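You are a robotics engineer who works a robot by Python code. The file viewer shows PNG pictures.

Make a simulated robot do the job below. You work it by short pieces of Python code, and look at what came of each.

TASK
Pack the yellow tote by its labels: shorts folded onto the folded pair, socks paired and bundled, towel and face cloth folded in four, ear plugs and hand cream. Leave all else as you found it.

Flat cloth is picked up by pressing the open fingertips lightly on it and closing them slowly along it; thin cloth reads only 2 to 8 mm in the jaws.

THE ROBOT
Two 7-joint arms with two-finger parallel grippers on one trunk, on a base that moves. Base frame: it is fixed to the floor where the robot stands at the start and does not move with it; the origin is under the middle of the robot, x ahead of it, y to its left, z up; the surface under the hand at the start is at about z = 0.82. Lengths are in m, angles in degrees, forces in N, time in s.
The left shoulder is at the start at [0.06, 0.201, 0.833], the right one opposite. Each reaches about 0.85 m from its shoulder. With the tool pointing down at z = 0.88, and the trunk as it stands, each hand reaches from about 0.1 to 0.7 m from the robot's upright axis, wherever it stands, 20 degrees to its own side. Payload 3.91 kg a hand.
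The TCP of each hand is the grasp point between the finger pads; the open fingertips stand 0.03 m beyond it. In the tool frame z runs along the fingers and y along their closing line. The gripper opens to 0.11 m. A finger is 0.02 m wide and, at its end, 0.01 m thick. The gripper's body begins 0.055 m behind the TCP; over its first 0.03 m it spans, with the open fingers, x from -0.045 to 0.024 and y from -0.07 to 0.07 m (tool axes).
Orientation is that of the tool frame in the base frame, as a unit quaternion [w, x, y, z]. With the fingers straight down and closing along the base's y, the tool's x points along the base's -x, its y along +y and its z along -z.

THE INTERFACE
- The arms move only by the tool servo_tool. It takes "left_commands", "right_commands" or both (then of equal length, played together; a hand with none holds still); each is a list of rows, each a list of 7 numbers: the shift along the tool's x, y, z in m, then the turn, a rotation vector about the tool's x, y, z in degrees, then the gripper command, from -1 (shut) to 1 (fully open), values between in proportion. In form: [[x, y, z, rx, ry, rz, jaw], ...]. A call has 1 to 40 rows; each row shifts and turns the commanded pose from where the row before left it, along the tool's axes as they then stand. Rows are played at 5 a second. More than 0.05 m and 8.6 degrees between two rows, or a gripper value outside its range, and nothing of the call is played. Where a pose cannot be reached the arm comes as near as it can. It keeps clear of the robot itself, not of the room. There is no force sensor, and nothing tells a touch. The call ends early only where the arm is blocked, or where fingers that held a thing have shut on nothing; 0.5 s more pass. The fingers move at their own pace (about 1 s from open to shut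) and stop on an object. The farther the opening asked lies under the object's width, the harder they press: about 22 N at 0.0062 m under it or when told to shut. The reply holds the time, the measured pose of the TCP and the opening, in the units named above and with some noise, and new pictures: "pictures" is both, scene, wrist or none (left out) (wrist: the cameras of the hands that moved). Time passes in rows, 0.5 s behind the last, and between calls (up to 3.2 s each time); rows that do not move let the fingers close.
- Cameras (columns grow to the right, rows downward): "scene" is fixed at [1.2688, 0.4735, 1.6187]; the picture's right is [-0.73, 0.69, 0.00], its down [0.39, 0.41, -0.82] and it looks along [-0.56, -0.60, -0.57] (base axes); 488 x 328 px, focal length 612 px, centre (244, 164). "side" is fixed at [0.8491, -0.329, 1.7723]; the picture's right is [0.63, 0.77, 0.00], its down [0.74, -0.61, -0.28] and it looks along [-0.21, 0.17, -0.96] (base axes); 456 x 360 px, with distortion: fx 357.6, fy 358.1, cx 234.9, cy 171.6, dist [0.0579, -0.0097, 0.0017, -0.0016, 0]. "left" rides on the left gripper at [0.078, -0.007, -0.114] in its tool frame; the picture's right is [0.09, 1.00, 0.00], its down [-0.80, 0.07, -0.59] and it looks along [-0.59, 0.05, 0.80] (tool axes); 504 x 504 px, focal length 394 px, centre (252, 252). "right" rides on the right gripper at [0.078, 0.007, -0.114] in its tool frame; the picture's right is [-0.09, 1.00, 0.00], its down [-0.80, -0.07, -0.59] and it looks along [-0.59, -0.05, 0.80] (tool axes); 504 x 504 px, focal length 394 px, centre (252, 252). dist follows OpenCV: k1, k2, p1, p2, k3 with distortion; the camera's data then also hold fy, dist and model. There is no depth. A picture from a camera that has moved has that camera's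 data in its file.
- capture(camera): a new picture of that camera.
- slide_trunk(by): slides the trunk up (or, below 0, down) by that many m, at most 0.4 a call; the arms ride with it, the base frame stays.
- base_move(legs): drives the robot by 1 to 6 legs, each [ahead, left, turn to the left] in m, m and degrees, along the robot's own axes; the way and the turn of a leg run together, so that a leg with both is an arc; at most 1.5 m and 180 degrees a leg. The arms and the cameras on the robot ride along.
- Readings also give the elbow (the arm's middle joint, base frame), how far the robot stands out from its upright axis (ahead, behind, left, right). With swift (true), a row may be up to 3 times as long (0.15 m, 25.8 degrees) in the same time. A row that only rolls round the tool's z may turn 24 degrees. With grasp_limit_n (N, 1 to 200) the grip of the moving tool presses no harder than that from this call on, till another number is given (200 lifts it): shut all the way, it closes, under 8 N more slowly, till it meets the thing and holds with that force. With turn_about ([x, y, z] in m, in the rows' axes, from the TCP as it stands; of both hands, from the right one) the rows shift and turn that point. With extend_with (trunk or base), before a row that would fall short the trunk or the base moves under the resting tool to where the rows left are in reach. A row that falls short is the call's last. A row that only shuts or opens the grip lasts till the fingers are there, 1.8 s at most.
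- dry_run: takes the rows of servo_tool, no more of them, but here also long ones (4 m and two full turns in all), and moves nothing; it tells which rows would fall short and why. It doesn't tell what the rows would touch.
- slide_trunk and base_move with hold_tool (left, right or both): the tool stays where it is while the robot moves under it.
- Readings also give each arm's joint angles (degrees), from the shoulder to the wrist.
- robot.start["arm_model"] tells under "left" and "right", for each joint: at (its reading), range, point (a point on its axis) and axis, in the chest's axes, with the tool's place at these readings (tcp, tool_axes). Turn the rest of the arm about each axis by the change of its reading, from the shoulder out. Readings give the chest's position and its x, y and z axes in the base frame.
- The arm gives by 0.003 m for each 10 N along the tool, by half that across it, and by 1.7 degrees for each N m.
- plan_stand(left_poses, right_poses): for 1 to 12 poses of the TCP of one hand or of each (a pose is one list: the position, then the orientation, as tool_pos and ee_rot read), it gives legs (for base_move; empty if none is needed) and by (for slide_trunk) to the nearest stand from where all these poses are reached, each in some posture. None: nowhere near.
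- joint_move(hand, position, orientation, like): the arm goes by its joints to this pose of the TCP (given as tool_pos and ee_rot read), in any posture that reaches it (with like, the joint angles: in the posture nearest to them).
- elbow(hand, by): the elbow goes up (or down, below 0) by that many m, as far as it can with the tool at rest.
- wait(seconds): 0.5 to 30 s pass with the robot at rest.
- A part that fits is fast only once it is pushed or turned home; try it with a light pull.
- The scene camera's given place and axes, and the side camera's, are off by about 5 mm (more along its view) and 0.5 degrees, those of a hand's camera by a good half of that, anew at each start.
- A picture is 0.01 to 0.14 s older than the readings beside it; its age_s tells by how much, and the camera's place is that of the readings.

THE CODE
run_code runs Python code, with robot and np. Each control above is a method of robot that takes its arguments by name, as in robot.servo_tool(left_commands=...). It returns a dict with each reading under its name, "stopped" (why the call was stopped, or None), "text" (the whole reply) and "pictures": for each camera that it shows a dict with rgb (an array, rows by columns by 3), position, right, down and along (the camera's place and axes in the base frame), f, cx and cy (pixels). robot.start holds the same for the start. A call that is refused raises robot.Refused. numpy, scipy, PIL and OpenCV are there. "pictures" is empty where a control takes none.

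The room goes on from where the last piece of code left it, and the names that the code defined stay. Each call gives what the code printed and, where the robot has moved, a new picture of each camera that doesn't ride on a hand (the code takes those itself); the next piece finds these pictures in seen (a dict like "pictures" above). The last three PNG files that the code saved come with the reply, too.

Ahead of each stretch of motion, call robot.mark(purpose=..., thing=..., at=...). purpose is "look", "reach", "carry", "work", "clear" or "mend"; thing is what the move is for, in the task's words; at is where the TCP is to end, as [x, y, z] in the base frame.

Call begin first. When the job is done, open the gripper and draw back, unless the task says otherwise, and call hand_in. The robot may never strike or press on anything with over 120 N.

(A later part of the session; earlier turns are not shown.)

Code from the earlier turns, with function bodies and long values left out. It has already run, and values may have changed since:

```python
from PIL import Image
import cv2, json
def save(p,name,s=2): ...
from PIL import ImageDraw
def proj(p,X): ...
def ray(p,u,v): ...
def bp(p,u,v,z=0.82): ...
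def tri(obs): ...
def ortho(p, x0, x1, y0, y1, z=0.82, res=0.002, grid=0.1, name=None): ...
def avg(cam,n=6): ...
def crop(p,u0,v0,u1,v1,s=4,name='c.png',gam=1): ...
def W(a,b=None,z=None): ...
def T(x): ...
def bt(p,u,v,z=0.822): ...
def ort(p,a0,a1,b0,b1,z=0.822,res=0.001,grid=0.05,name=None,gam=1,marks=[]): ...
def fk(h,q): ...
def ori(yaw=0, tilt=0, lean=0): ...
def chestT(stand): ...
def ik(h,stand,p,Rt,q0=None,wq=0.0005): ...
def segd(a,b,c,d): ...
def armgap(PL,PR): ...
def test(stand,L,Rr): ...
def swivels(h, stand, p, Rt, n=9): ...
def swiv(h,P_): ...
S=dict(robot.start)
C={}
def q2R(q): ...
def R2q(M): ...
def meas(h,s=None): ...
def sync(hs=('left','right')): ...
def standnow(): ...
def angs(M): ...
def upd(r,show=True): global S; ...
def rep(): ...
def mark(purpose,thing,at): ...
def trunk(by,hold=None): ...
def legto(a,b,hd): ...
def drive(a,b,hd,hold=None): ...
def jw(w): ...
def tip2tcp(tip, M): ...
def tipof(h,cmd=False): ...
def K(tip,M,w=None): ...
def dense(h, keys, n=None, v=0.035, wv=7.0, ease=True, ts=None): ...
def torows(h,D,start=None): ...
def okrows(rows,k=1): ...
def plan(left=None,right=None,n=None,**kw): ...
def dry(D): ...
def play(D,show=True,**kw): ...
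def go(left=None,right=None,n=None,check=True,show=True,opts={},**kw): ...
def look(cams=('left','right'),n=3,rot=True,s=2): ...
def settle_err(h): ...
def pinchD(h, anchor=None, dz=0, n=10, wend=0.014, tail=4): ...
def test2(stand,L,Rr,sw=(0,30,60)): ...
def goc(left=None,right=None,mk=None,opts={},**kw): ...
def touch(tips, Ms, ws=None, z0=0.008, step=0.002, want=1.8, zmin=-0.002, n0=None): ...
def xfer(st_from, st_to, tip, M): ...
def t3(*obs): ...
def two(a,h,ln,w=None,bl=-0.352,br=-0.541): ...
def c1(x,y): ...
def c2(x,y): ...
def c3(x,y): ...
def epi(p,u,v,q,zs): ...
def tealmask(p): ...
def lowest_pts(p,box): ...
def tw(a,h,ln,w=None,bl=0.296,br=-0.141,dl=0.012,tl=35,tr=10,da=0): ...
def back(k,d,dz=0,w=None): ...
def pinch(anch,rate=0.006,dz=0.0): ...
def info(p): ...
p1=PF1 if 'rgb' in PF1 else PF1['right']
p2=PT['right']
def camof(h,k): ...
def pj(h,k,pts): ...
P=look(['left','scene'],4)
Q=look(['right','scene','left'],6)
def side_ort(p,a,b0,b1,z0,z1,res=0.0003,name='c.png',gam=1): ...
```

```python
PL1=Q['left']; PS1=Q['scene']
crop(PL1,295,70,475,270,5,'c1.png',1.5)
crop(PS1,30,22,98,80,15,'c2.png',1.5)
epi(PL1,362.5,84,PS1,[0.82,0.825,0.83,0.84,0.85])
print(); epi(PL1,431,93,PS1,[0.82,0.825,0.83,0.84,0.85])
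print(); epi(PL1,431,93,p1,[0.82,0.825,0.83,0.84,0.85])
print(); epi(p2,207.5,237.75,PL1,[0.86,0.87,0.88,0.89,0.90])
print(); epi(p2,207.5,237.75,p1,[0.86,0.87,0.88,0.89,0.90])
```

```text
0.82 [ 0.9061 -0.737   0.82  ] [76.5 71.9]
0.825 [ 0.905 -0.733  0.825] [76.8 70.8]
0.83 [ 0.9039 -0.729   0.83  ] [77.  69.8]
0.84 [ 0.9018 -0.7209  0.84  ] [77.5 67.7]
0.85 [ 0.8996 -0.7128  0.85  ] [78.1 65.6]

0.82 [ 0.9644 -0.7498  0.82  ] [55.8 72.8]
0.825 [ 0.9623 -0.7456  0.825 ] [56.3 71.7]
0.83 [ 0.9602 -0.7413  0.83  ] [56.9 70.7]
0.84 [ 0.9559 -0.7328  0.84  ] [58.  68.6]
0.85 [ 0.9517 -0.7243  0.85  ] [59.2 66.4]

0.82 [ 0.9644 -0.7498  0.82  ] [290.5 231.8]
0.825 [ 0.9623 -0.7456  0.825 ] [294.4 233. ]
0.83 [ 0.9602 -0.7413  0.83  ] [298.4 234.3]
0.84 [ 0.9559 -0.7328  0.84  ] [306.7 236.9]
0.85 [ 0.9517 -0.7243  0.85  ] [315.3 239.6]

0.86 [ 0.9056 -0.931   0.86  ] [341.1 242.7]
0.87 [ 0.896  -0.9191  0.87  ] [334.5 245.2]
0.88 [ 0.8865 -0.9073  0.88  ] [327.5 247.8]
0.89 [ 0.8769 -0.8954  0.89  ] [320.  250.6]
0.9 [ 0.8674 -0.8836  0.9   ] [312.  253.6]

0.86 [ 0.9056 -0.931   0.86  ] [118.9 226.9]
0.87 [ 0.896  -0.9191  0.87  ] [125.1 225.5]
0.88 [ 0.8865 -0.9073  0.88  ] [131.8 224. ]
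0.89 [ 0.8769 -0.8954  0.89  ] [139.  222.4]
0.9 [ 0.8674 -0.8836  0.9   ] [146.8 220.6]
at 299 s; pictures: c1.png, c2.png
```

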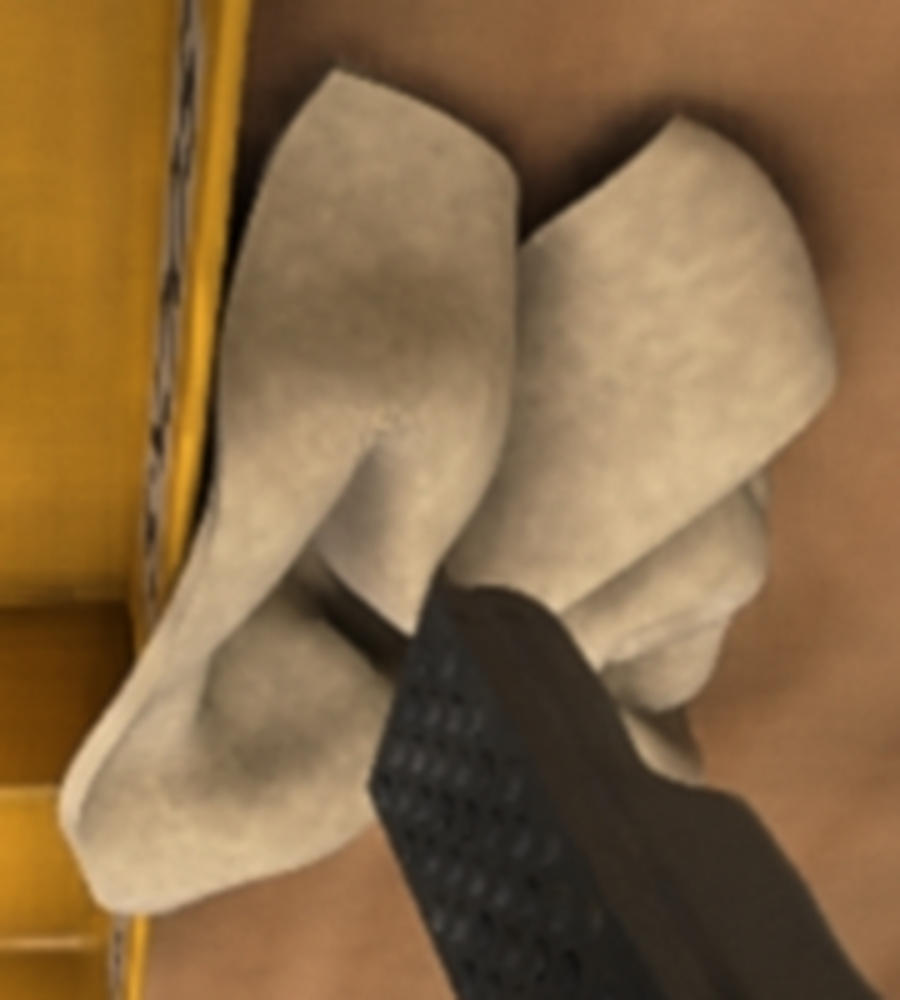

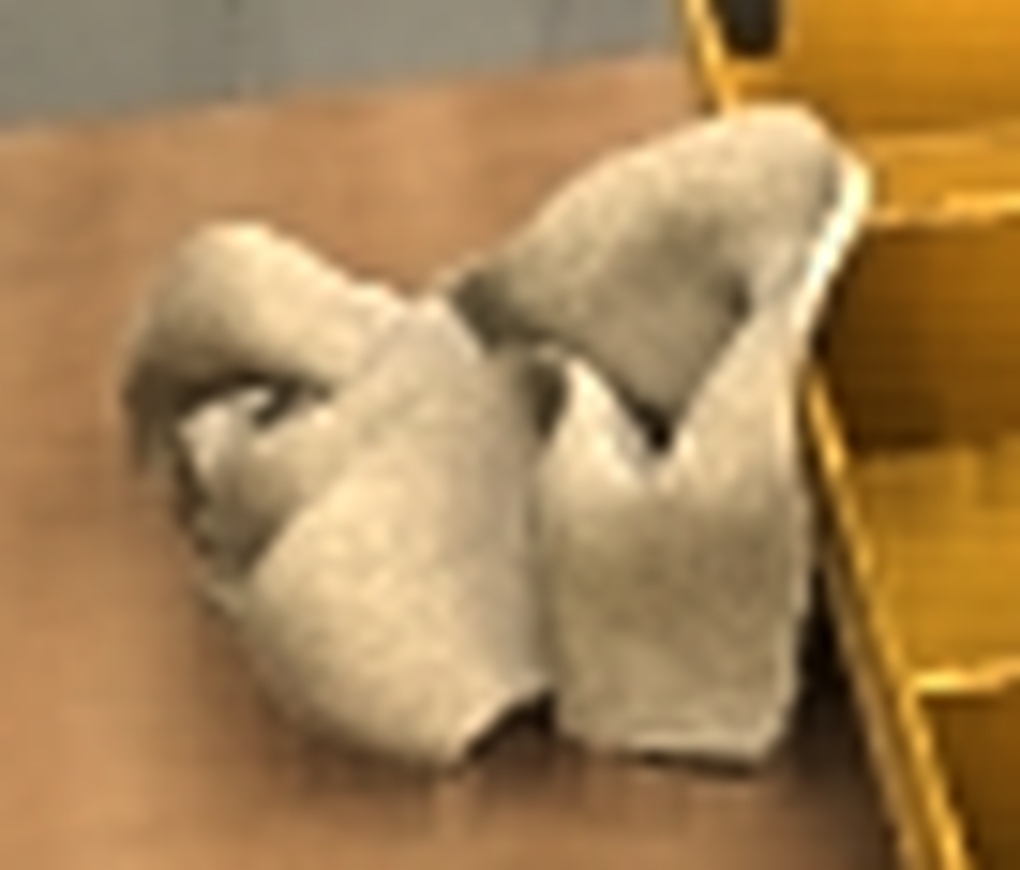

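```python
print(bt(PS1,300,91,0),bt(PS1,480,64,0))
st=(0.26,-0.72,0,0.30)
kL=K([0.92,-0.752,0.822],ori(-90,25,6)); kR=K([0.895,-0.885,0.885],ori(90,50,0))
test2(st,kL[:2],kR[:2])
for h,k in(('left',kL),('right',kR)):
    s=swivels(h,st,k[0],k[1],5); print(h,[(int(x[0]),np.round(x[2][3],2).tolist(),np.round(x[2][5],2).tolist()) for x in s][:3])
```

```text
[-0.3074 -1.8471  0.    ] [-1.4836 -1.8289  0.    ]
  ext [0.602, 0.601] gap [(0, 0.07), (30, 0.07), (60, 0.07)] [ -9.  82.  -0.  44.   6.  48. -87.] [  16.   72.    1.   45.   29.   74. -117.]
left [(0, [0.64, -0.59, 1.2], [0.9, -0.65, 1.04]), (20, [0.65, -0.55, 1.2], [0.9, -0.65, 1.04]), (40, [0.65, -0.51, 1.18], [0.9, -0.65, 1.04])]
right [(0, [0.64, -1.0, 1.21], [0.89, -1.07, 1.04]), (20, [0.63, -1.04, 1.2], [0.89, -1.07, 1.04]), (40, [0.61, -1.08, 1.18], [0.89, -1.07, 1.04])]
at 299 s; pictures: none, as the robot has not moved
```

```python
k0=(C['right'][0],C['right'][1],0.048)
mark('clear','towel',back(k0,0.07)[0])
go(right=[k0],n=3,show=False)
go(right=[back(k0,0.03,0.0),back(k0,0.075,0.008)],n=5,show=False)
r=goc(None,[K([0.62,-0.76,0.985],ori(22,5,-18),0.048),K([0.74,-0.87,1.0],ori(60,20,-4),0.048),K([0.84,-0.90,0.98],ori(90,35,0),0.05)],mk=('reach','face cloth'))
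P=look(['left','right','scene'],3)
```

```text
DRY 19 rows: every row is in reach
L [ 0.8318 -0.6296  1.031 ] z=[-0.07 -0.42 -0.91] y=[ 0.98 -0.17  0.  ] err mm [-0.4 -2.1 -0.4] grip 0.0983 q [-16  66  -6  44  12  74 -89]
R [ 0.8407 -0.9178  1.0101] z=[ 0.    0.57 -0.82] y=[-1.  0. -0.] err mm [ 0.7 -0.6 -0.2] grip 0.0512 q [  24   62   20   36   -3   86 -103]
stand [ 0.198 -0.618 -0.12   0.3  ] t 306.9
at 307 s; pictures: scene, side, left.png, right.png, scene.png
```

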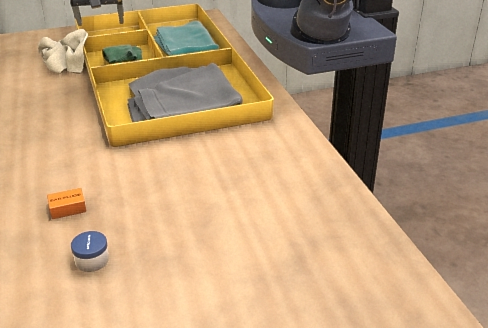

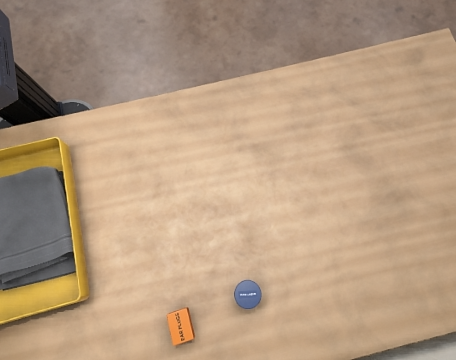

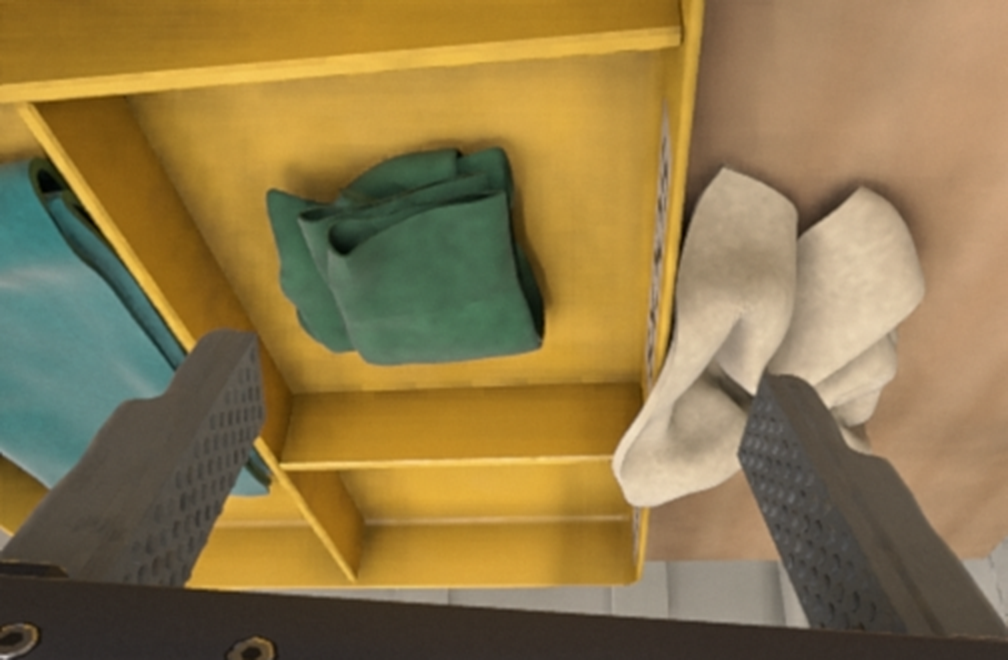

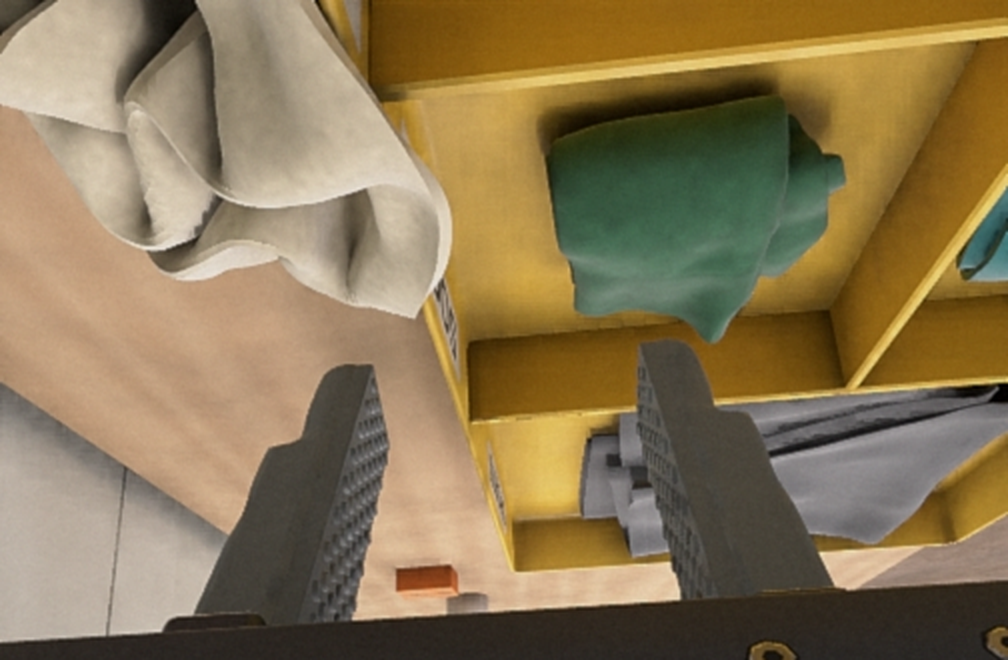

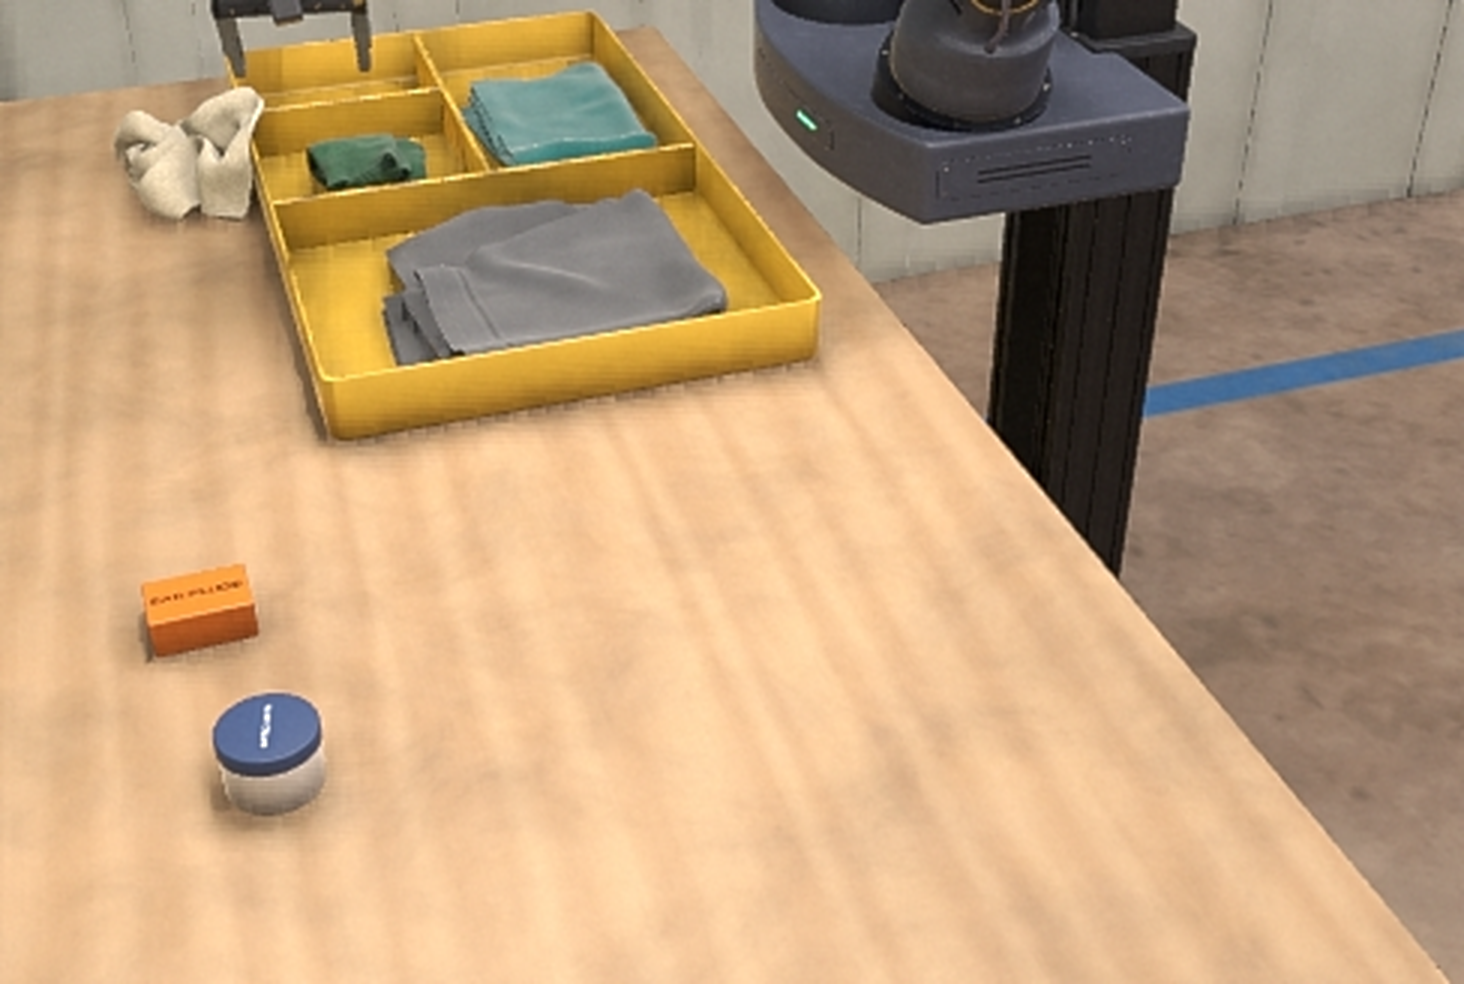

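```python
PR1=P['right']; PL1=P['left']
mark('reach','face cloth',[0.903,-1.02,1.01])
drive(0.26,-0.72,0)
P=look(['left','right'],4); PR2=P['right']; PL2=P['left']
```

```text
leg [ 0.062 -0.102  0.12 ]
L [ 0.8941 -0.73    1.0309] z=[-0.07 -0.42 -0.91] y=[ 0.98 -0.17  0.  ] err mm [0. 0. 0.] grip 0.0983 q [-16  66  -6  44  12  74 -89]
R [ 0.9028 -1.0183  1.0102] z=[-0.    0.57 -0.82] y=[-1.  0.  0.] err mm [0. 0. 0.] grip 0.0512 q [  24   62   20   36   -3   86 -103]
stand [ 0.259 -0.721  0.28   0.3  ] t 308.5
at 308 s; pictures: scene, side, left.png, right.png
```

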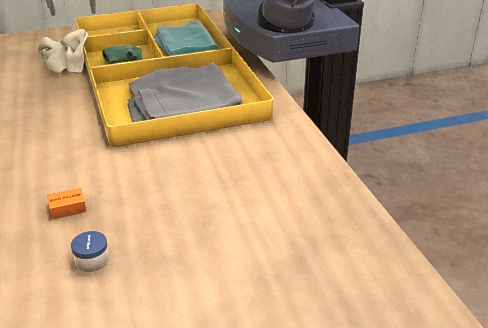

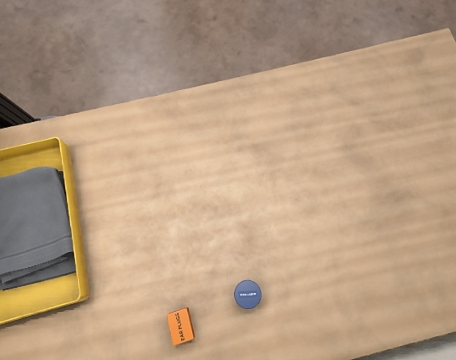

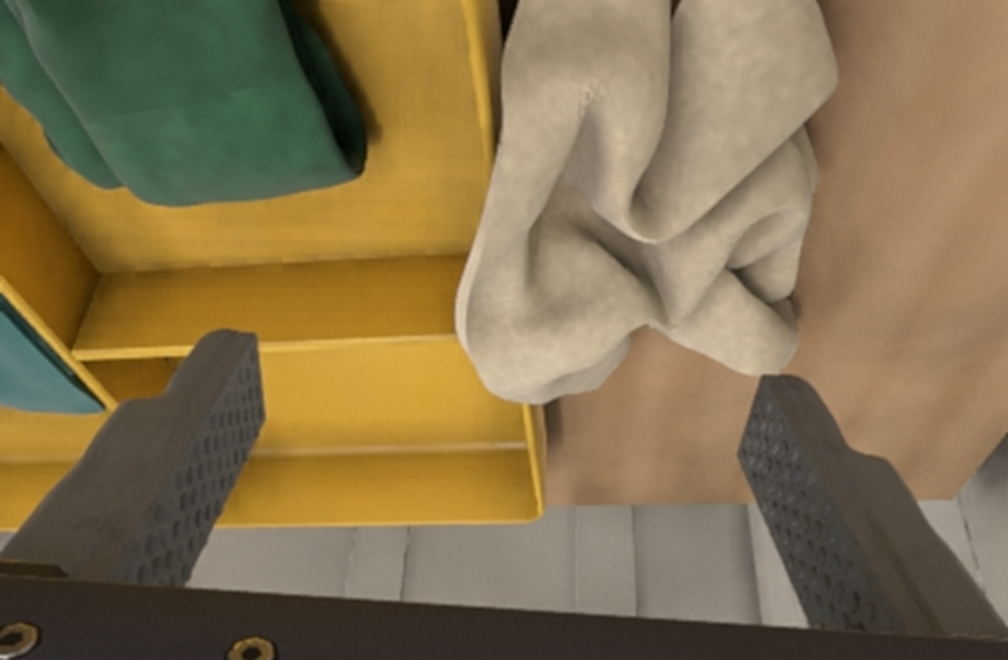

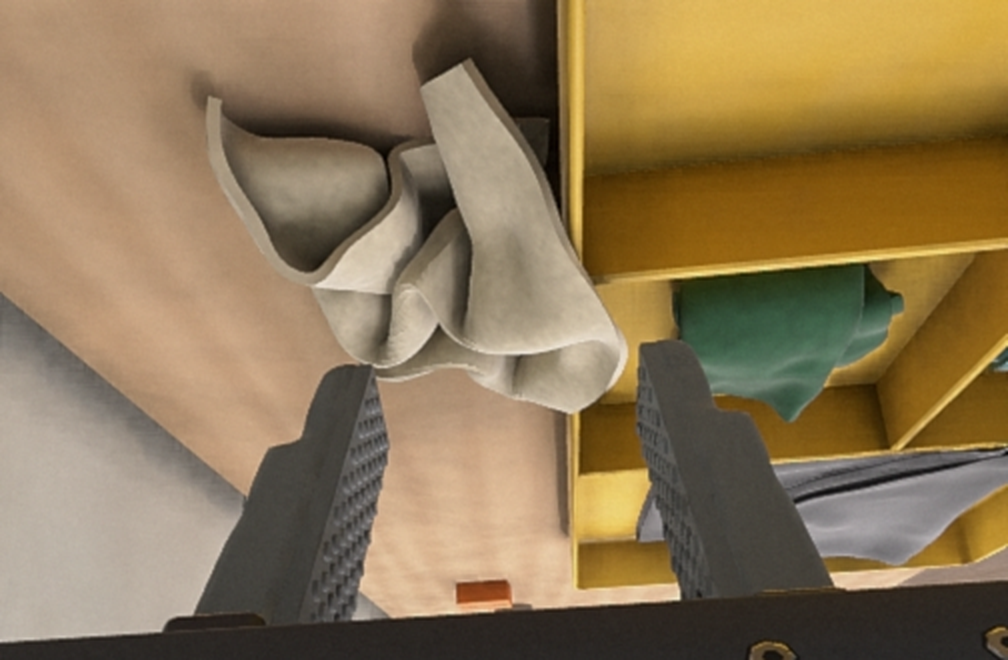

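```python
crop(PR2,90,10,330,220,4.5,'c1.png',1.3)
crop(PR1,0,0,240,170,4.5,'c2.png',1.3)
cR=t3((PR2,234.5,30),(p2,207.5,237.75))
print('rim'); 
for (u,v) in [(286,10),(287,120),(286,230)]: print(bt(PR2,u,v,0.877))
for (u,v) in [(279,10),(280,80)]: print('outer',bt(PR2,u,v,0.82),bt(PR2,u,v,0.877))
print('far corner',bt(PR2,107,49,0.823),'third',bt(PR2,274,59,0.823))
epi(PR2,211,43,PL2,[0.85,0.86,0.87,0.88,0.89]); print()
epi(PR2,211,43,p2,[0.85,0.86,0.87,0.88,0.89])
```

```text
[ 0.9148 -0.9506  0.843 ] [[-7.0, 6.0], [-2.7, -1.5]]
rim
[ 0.8801 -0.9939  0.877 ]
[ 0.8784 -0.9045  0.877 ]
[ 0.8769 -0.6867  0.877 ]
outer [ 0.8798 -0.9461  0.82  ] [ 0.8836 -0.9943  0.877 ]
outer [ 0.8794 -0.8814  0.82  ] [ 0.8833 -0.9451  0.877 ]
far corner [ 1.0044 -0.9315  0.823 ] third [ 0.8841 -0.9073  0.823 ]
0.85 [ 0.9254 -0.953   0.85  ] [306.8 198.9]
0.86 [ 0.924  -0.9623  0.86  ] [305.5 211.8]
0.87 [ 0.9225 -0.9716  0.87  ] [304.2 224.5]
0.88 [ 0.9211 -0.981   0.88  ] [302.9 237. ]
0.89 [ 0.9197 -0.9903  0.89  ] [301.7 249.2]

0.85 [ 0.9254 -0.953   0.85  ] [208.2 241.9]
0.86 [ 0.924  -0.9623  0.86  ] [204.3 248. ]
0.87 [ 0.9225 -0.9716  0.87  ] [200.4 254.2]
0.88 [ 0.9211 -0.981   0.88  ] [196.5 260.3]
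0.89 [ 0.9197 -0.9903  0.89  ] [192.5 266.5]
at 308 s; pictures: c1.png, c2.png
```

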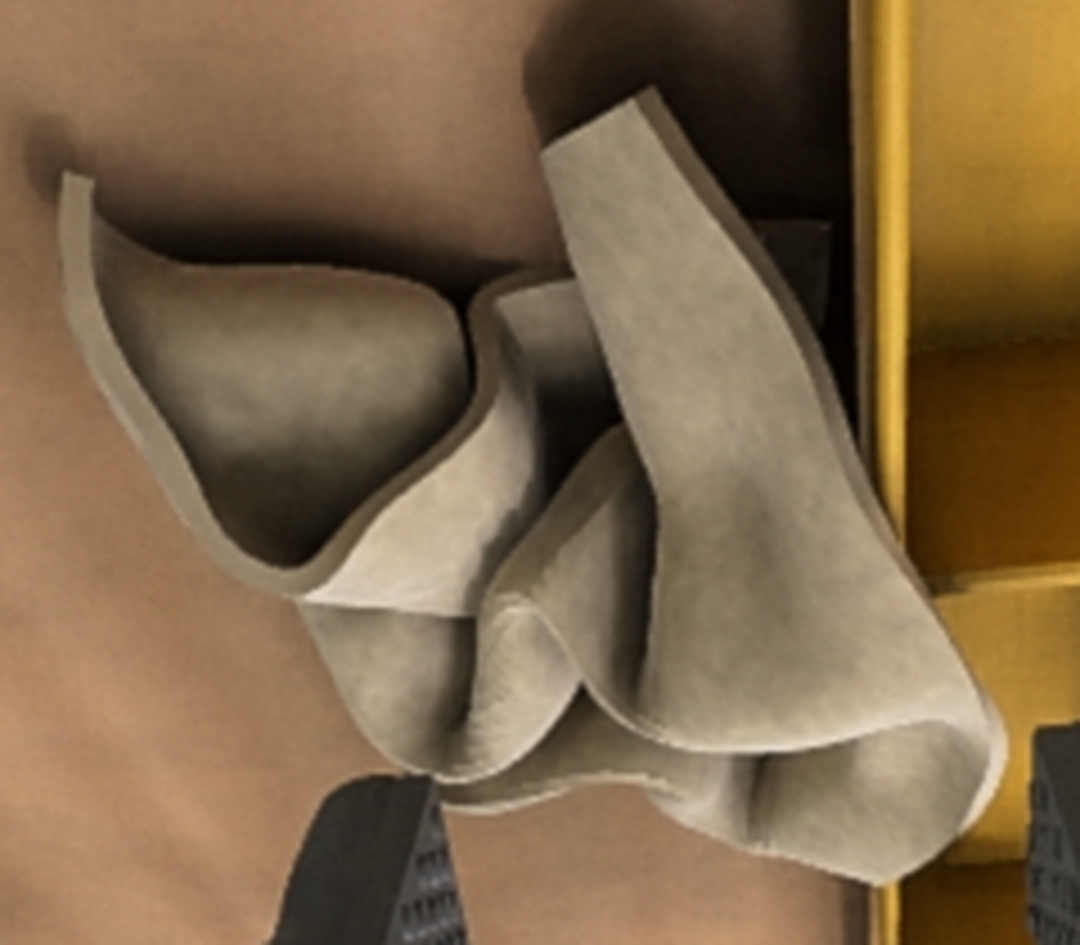

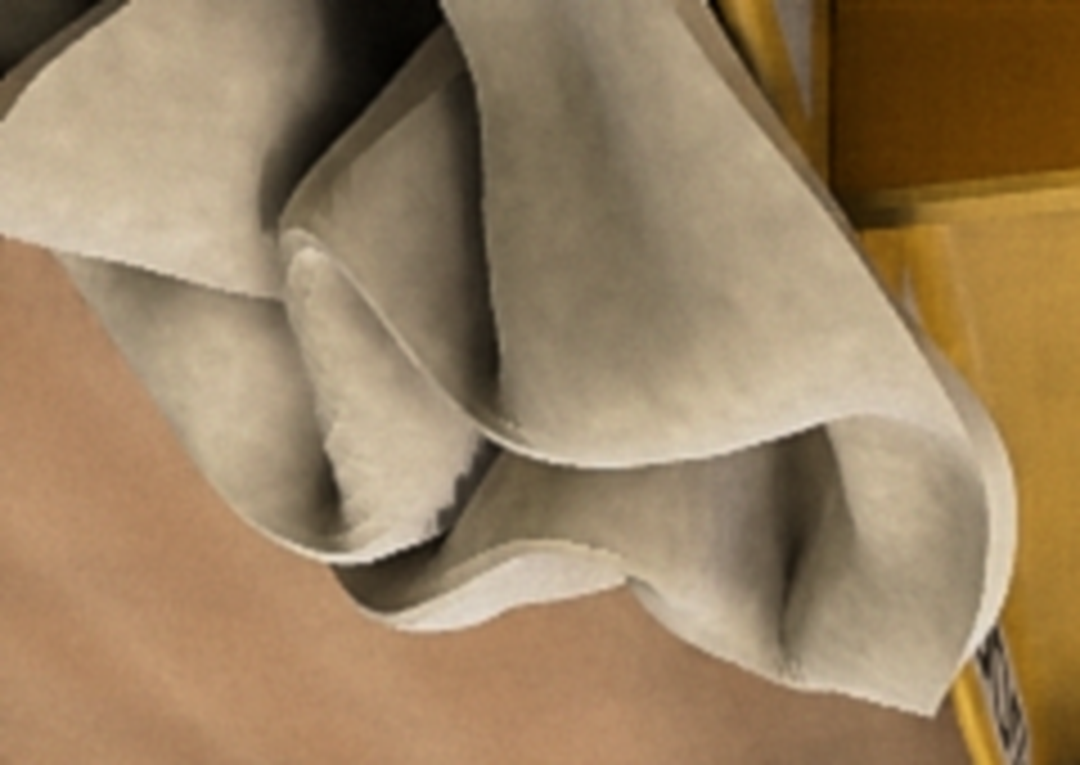

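```python
ML=ori(-90,20,0); MR=ori(98,5,0)
r=goc([K([0.918,-0.727,0.93],ori(-94,22,0),0.05),K([0.922,-0.727,0.878],ML,0.038)],[K([0.918,-0.975,0.935],ori(94,20,0),0.045),K([0.924,-0.957,0.885],MR,0.04)],mk=('reach','face cloth'),n=9)
P=look(['left','right'],4); PR3=P['right']; PL3=P['left']
```

```text
DRY 9 rows: every row is in reach
L [ 0.9218 -0.7157  0.9099] z=[ 0.   -0.34 -0.94] y=[ 1. -0.  0.] err mm [-0.2  1.1  0.3] grip 0.0390 q [-14  78  -9  40  10  63 -83]
R [ 0.924  -0.9588  0.9167] z=[-0.01  0.09 -1.  ] y=[-0.99 -0.14 -0.  ] err mm [-0.3  0.8  0.9] grip 0.0400 q [  7  68   5  44 -22  69 -95]
stand [ 0.259 -0.721  0.28   0.3  ] t 310.8
at 311 s; pictures: scene, side, left.png, right.png
```

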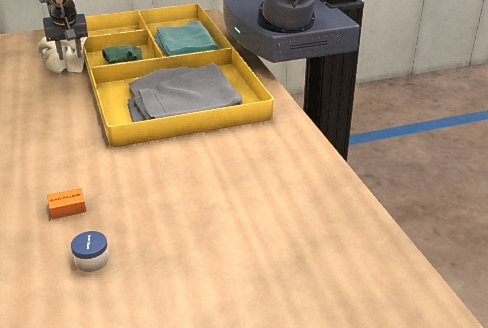

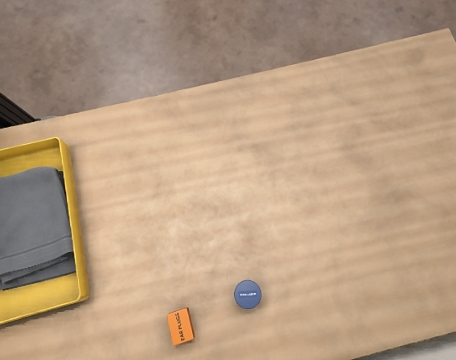

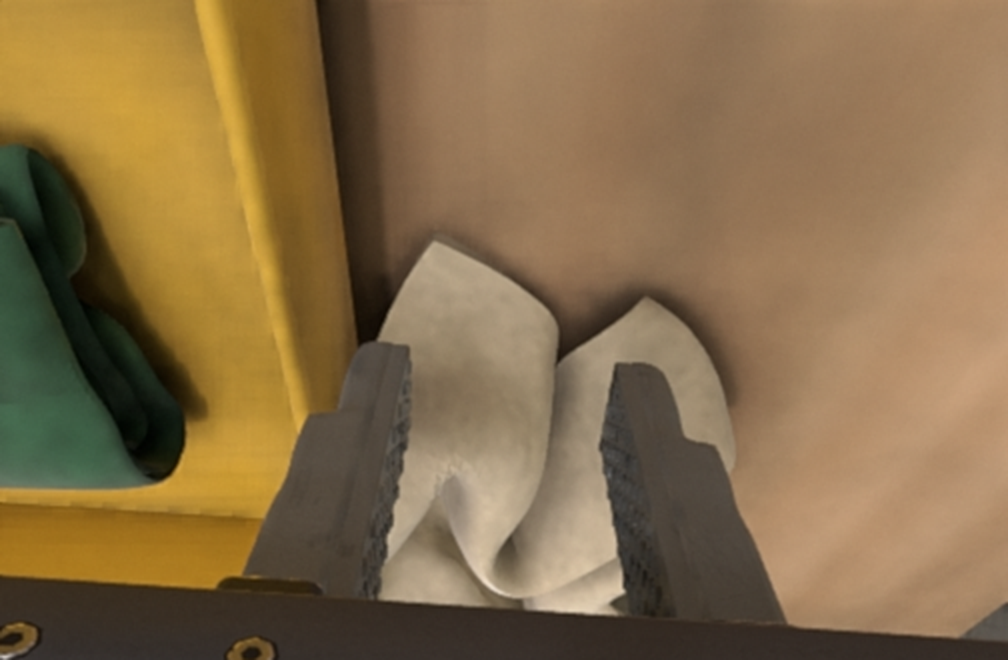

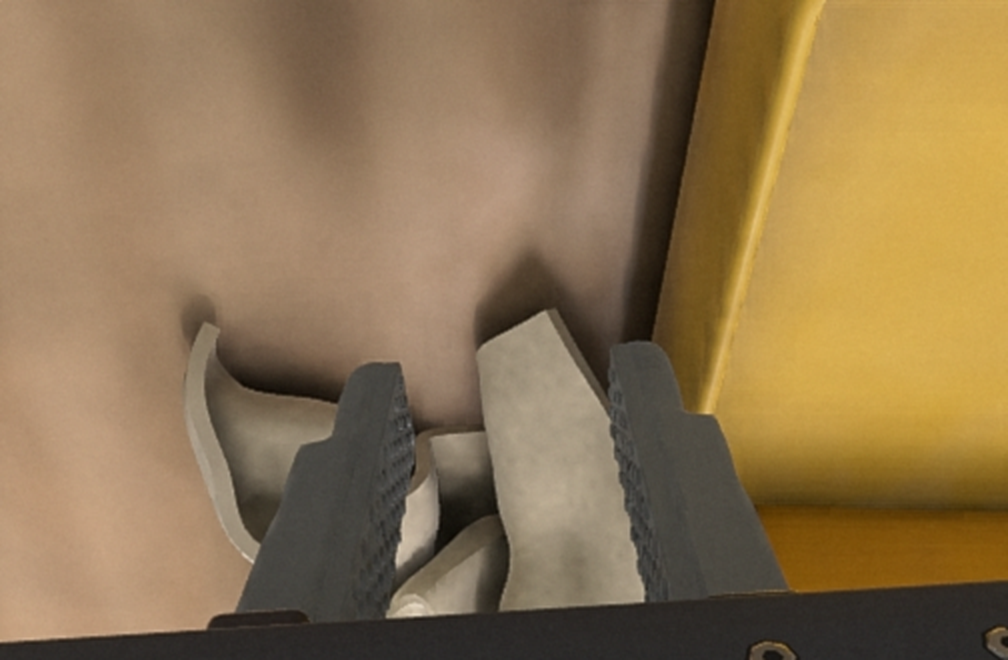

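```python
print('R corner'); t3((PR3,274.5,155),(PR2,232,31.5))
print('R bend'); t3((PR3,238.5,175),(PR2,211,43))
print('R far corner'); t3((PR3,105,162),(PR2,107,49))
print('R edge'); epi(PR3,300,203,PR2,[0.84,0.845,0.85,0.855,0.86])
print('wall foot',bt(PR3,356,0,0.82),bt(PR3,327,168,0.82),'rim',bt(PR3,405,0,0.877),bt(PR3,352,200,0.877))
print('L corner'); t3((PL3,217,120),(PL1,362,84))
print('L bend'); t3((PL3,278,160),(PL1,398,104))
print('L fold2'); t3((PL3,323,149),(PL1,431,93))
print('L crease'); t3((PL3,224,237),(PL1,371,157),(PL2,295,48))
print('L edge'); epi(PL3,189,170,PL1,[0.825,0.83,0.835,0.84,0.845,0.85])
print('wall foot',bt(PL3,159,0,0.82),bt(PL3,179,170,0.82),'rim',bt(PL3,110,0,0.877),bt(PL3,153,205,0.877))
# finger check: predicted inner front corners of the fingertips
for h,p in(('left',PL3),('right',PR3)):
    tc,M=meas(h); w=S[h+'_grip_width']
    print(h,[proj(p,W((tc+M@np.array([0.008,s*w/2,0.03]))[None]))[0].round(1) for s in(-1,1)])
crop(PL1,330,70,420,170,10,'c1.png',1.3); crop(PR2,190,15,300,130,9,'c2.png',1.3)
```

```text
R corner
[ 0.9119 -0.9521  0.8411] [[0.4, 0.3], [-0.3, -0.2]]
R bend
[ 0.9294 -0.9304  0.8255] [[0.9, 0.5], [-0.8, -0.3]]
R far corner
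[ 1.0022 -0.9368  0.8288] [[0.9, 0.1], [-0.7, 0.0]]
R edge
0.84 [ 0.8951 -0.9232  0.84  ] [259.9  62. ]
0.845 [ 0.896  -0.9266  0.845 ] [258.7  64. ]
0.85 [ 0.897 -0.93   0.85 ] [257.5  66.2]
0.855 [ 0.8979 -0.9333  0.855 ] [256.2  68.4]
0.86 [ 0.8989 -0.9367  0.86  ] [254.9  70.7]
wall foot [ 0.8813 -1.0174  0.82  ] [ 0.879  -0.9347  0.82  ] rim [ 0.8794 -1.0263  0.877 ] [ 0.8793 -0.9509  0.877 ]
L corner
[ 0.9038 -0.7289  0.83  ] [[0.0, -0.0], [-0.0, -0.0]]
L bend
[ 0.937  -0.7523  0.8287] [[0.0, -0.6], [0.0, 0.4]]
L fold2
[ 0.9572 -0.735   0.8372] [[0.0, -0.1], [-0.0, 0.0]]
L crease
[ 0.9116 -0.764   0.8748] [[1.2, 0.5], [-0.3, -0.1], [-0.7, -0.2]]
L edge
0.825 [ 0.8876 -0.7693  0.825 ] [336.1 119.7]
0.83 [ 0.8884 -0.7643  0.83  ] [338.  119.3]
0.835 [ 0.8892 -0.7593  0.835 ] [340.  118.9]
0.84 [ 0.8901 -0.7542  0.84  ] [342.  118.5]
0.845 [ 0.8909 -0.7492  0.845 ] [344.1 118. ]
0.85 [ 0.8917 -0.7441  0.85  ] [346.3 117.6]
wall foot [ 0.8795 -0.6815  0.82  ] [ 0.8808 -0.775   0.82  ] rim [ 0.8783 -0.6565  0.877 ] [ 0.8792 -0.7402  0.877 ]
left [array([204.1, 177.2]), array([301.4, 185. ])]
right [array([201., 184.]), array([301.3, 176.2])]
at 311 s; pictures: c1.png, c2.png
```

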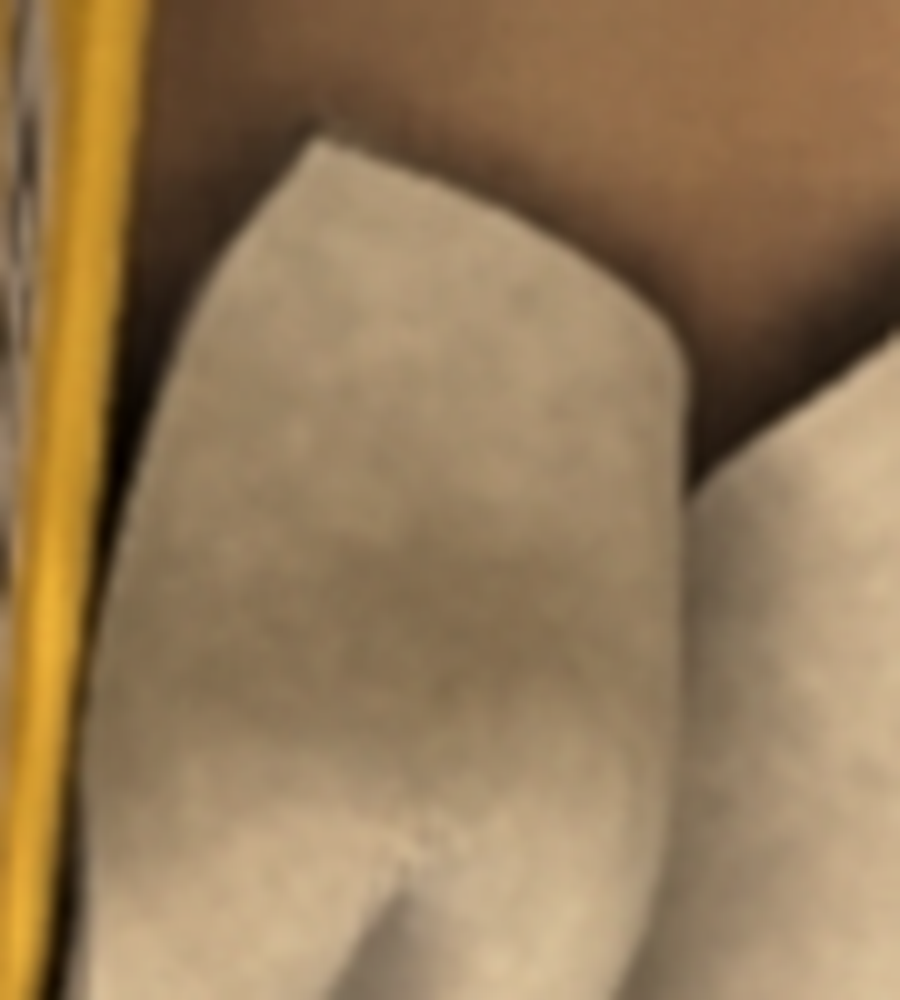

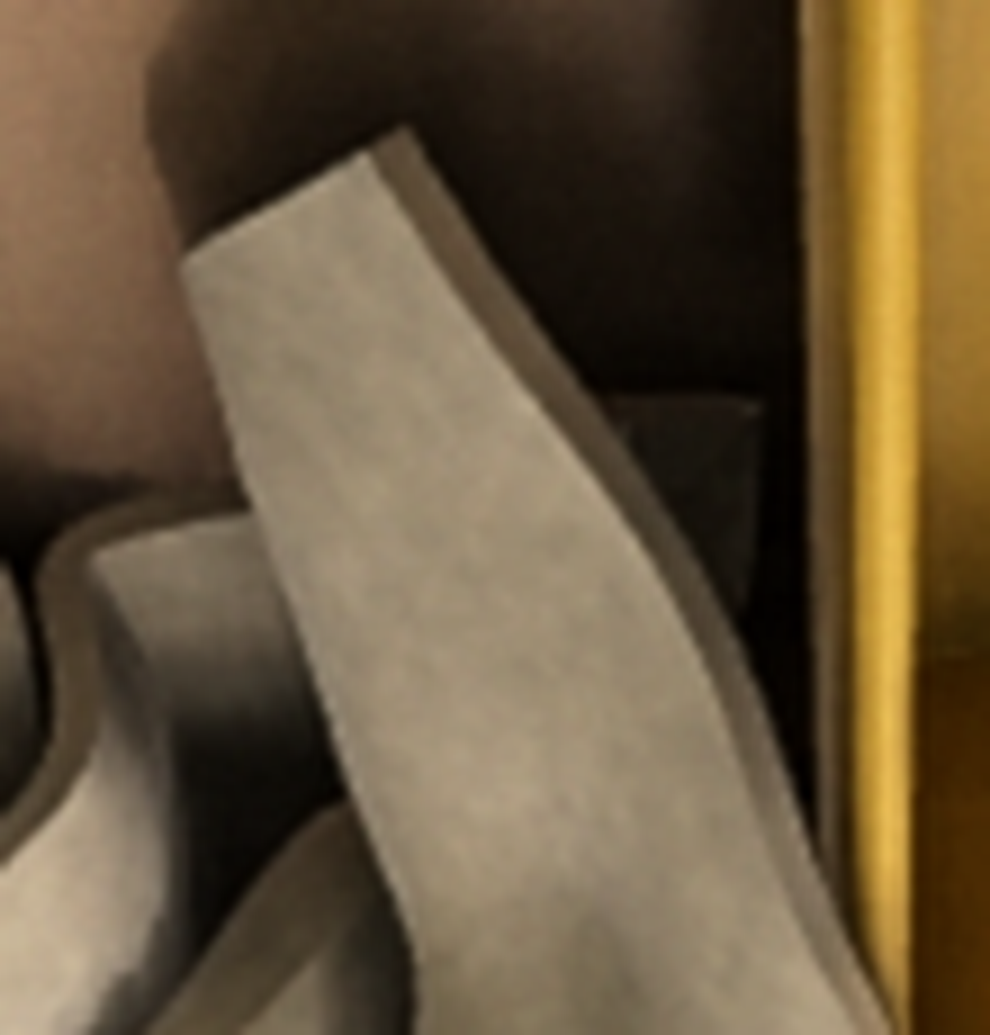

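```python
MR=ori(90,25,0); ML=ori(-90,20,0)
kl=[K([0.917,-0.739,0.858],ML,0.034),K([0.916,-0.750,0.832],ML,0.034),K([0.916,-0.754,0.8215],ML,0.034)]
kr=[K([0.919,-0.960,0.852],ori(93,17,0),0.038),K([0.918,-0.948,0.829],ori(90,24,0),0.038),K([0.918,-0.928,0.8235],MR,0.038)]
r=goc(kl,kr,mk=('reach','face cloth'),n=9)
P=look(['left','right'],2)
```

```text
DRY 9 rows: every row is in reach
L [ 0.9167 -0.7431  0.8546] z=[-0.   -0.34 -0.94] y=[ 1. -0. -0.] err mm [0.7 0.7 1.5] grip 0.0330 q [-14  85  -9  36  10  59 -82]
R [ 0.9177 -0.9403  0.8546] z=[ 0.    0.42 -0.91] y=[-1. -0. -0.] err mm [-0.3  0.4 -0.3] grip 0.0372 q [ 17  75  15  41 -10  65 -99]
stand [ 0.259 -0.721  0.28   0.3  ] t 313.8
at 314 s; pictures: scene, side, left.png, right.png
```

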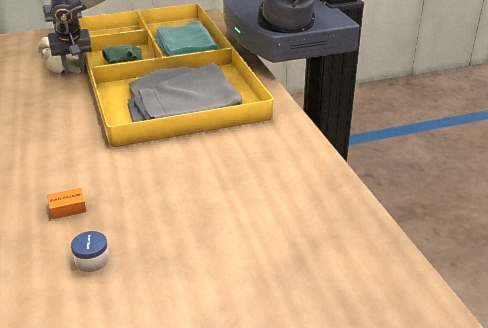

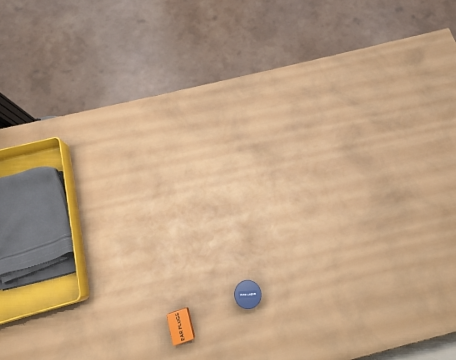

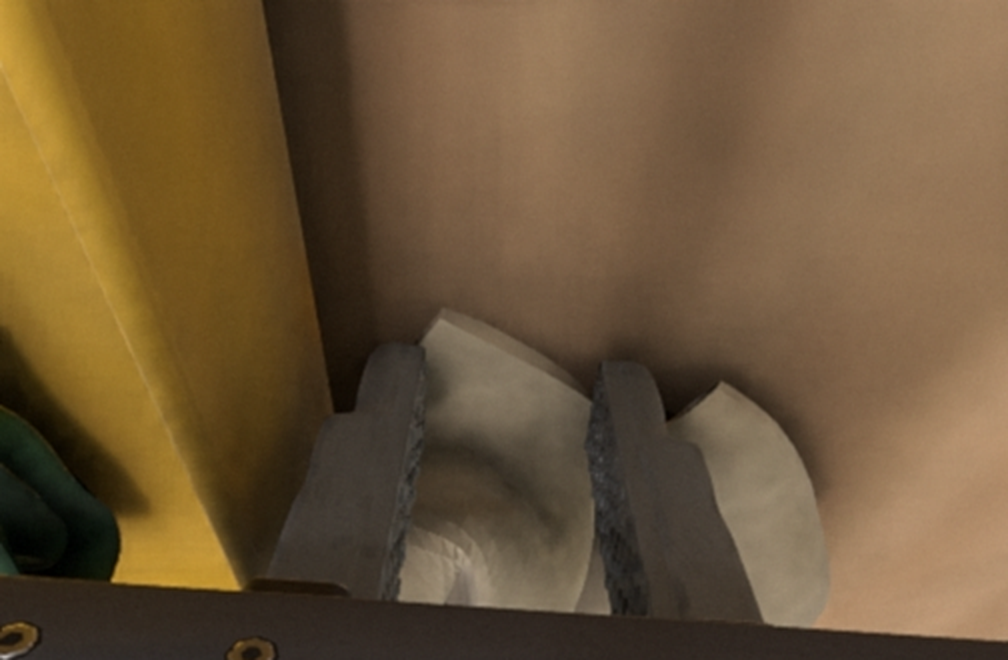

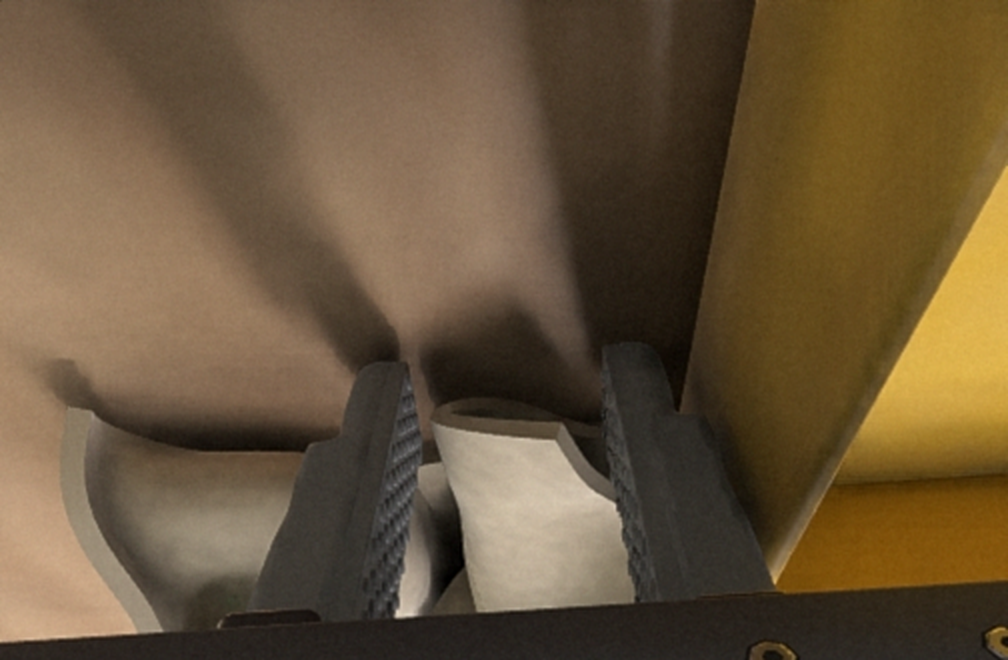

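```python
PR4=P['right']; PL4=P['left']
crop(PR4,190,160,330,290,7,'c1.png',0.8)
t3((PR4,279,217),(PR3,274.5,155))
for z in(0.825,0.83,0.835):
    print(z,[np.round(bt(PR4,u,v,z),4) for u,v in[(217,208),(235,200),(260,202),(280,210),(300,215)]])
tc,M=meas('right'); print([np.round(tc+M@np.array([x,0,0.03]),4) for x in(-0.01,0.01)])
```

```text
[ 0.911  -0.9612  0.859 ] [[-9.5, -0.6], [6.1, 1.0]]
0.825 [array([ 0.9335, -0.9194,  0.825 ]), array([ 0.9251, -0.9243,  0.825 ]), array([ 0.9147, -0.9216,  0.825 ]), array([ 0.9063, -0.9145,  0.825 ]), array([ 0.8973, -0.9095,  0.825 ])]
0.83 [array([ 0.9323, -0.9265,  0.83  ]), array([ 0.9244, -0.931 ,  0.83  ]), array([ 0.9145, -0.9285,  0.83  ]), array([ 0.9065, -0.9218,  0.83  ]), array([ 0.898, -0.917,  0.83 ])]
0.835 [array([ 0.9312, -0.9335,  0.835 ]), array([ 0.9237, -0.9378,  0.835 ]), array([ 0.9143, -0.9354,  0.835 ]), array([ 0.9067, -0.9291,  0.835 ]), array([ 0.8987, -0.9245,  0.835 ])]
[array([ 0.9177, -0.9185,  0.8316]), array([ 0.9178, -0.9367,  0.8232])]
at 314 s; pictures: c1.png
```

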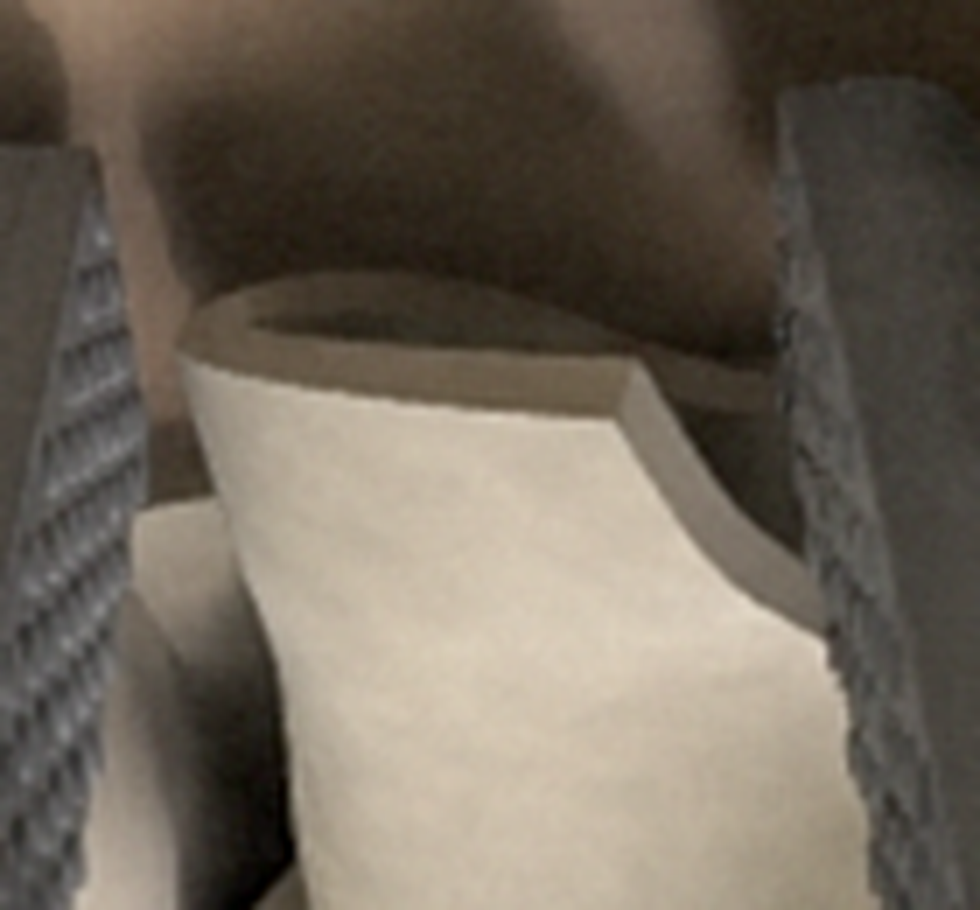

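```python
mark('reach','face cloth',C['right'][0])
pinch({'left':None,'right':None},rate=0.005,dz=-0.001)
P=look(['left','right'],2)
```

```text
L [ 0.9166 -0.7433  0.8546] z=[ 0.   -0.35 -0.94] y=[ 1. -0.  0.] err mm [0.6 0.4 2.5] grip 0.0049 q [-14  85  -8  36  10  59 -82]
R [ 0.9177 -0.9406  0.8542] z=[ 0.01  0.42 -0.91] y=[-1.   -0.   -0.01] err mm [-0.3  0.1  0.3] grip 0.0047 q [ 18  75  15  41 -10  65 -99]
stand [ 0.259 -0.721  0.28   0.3  ] t 321.7
at 322 s; pictures: scene, side, left.png, right.png
```

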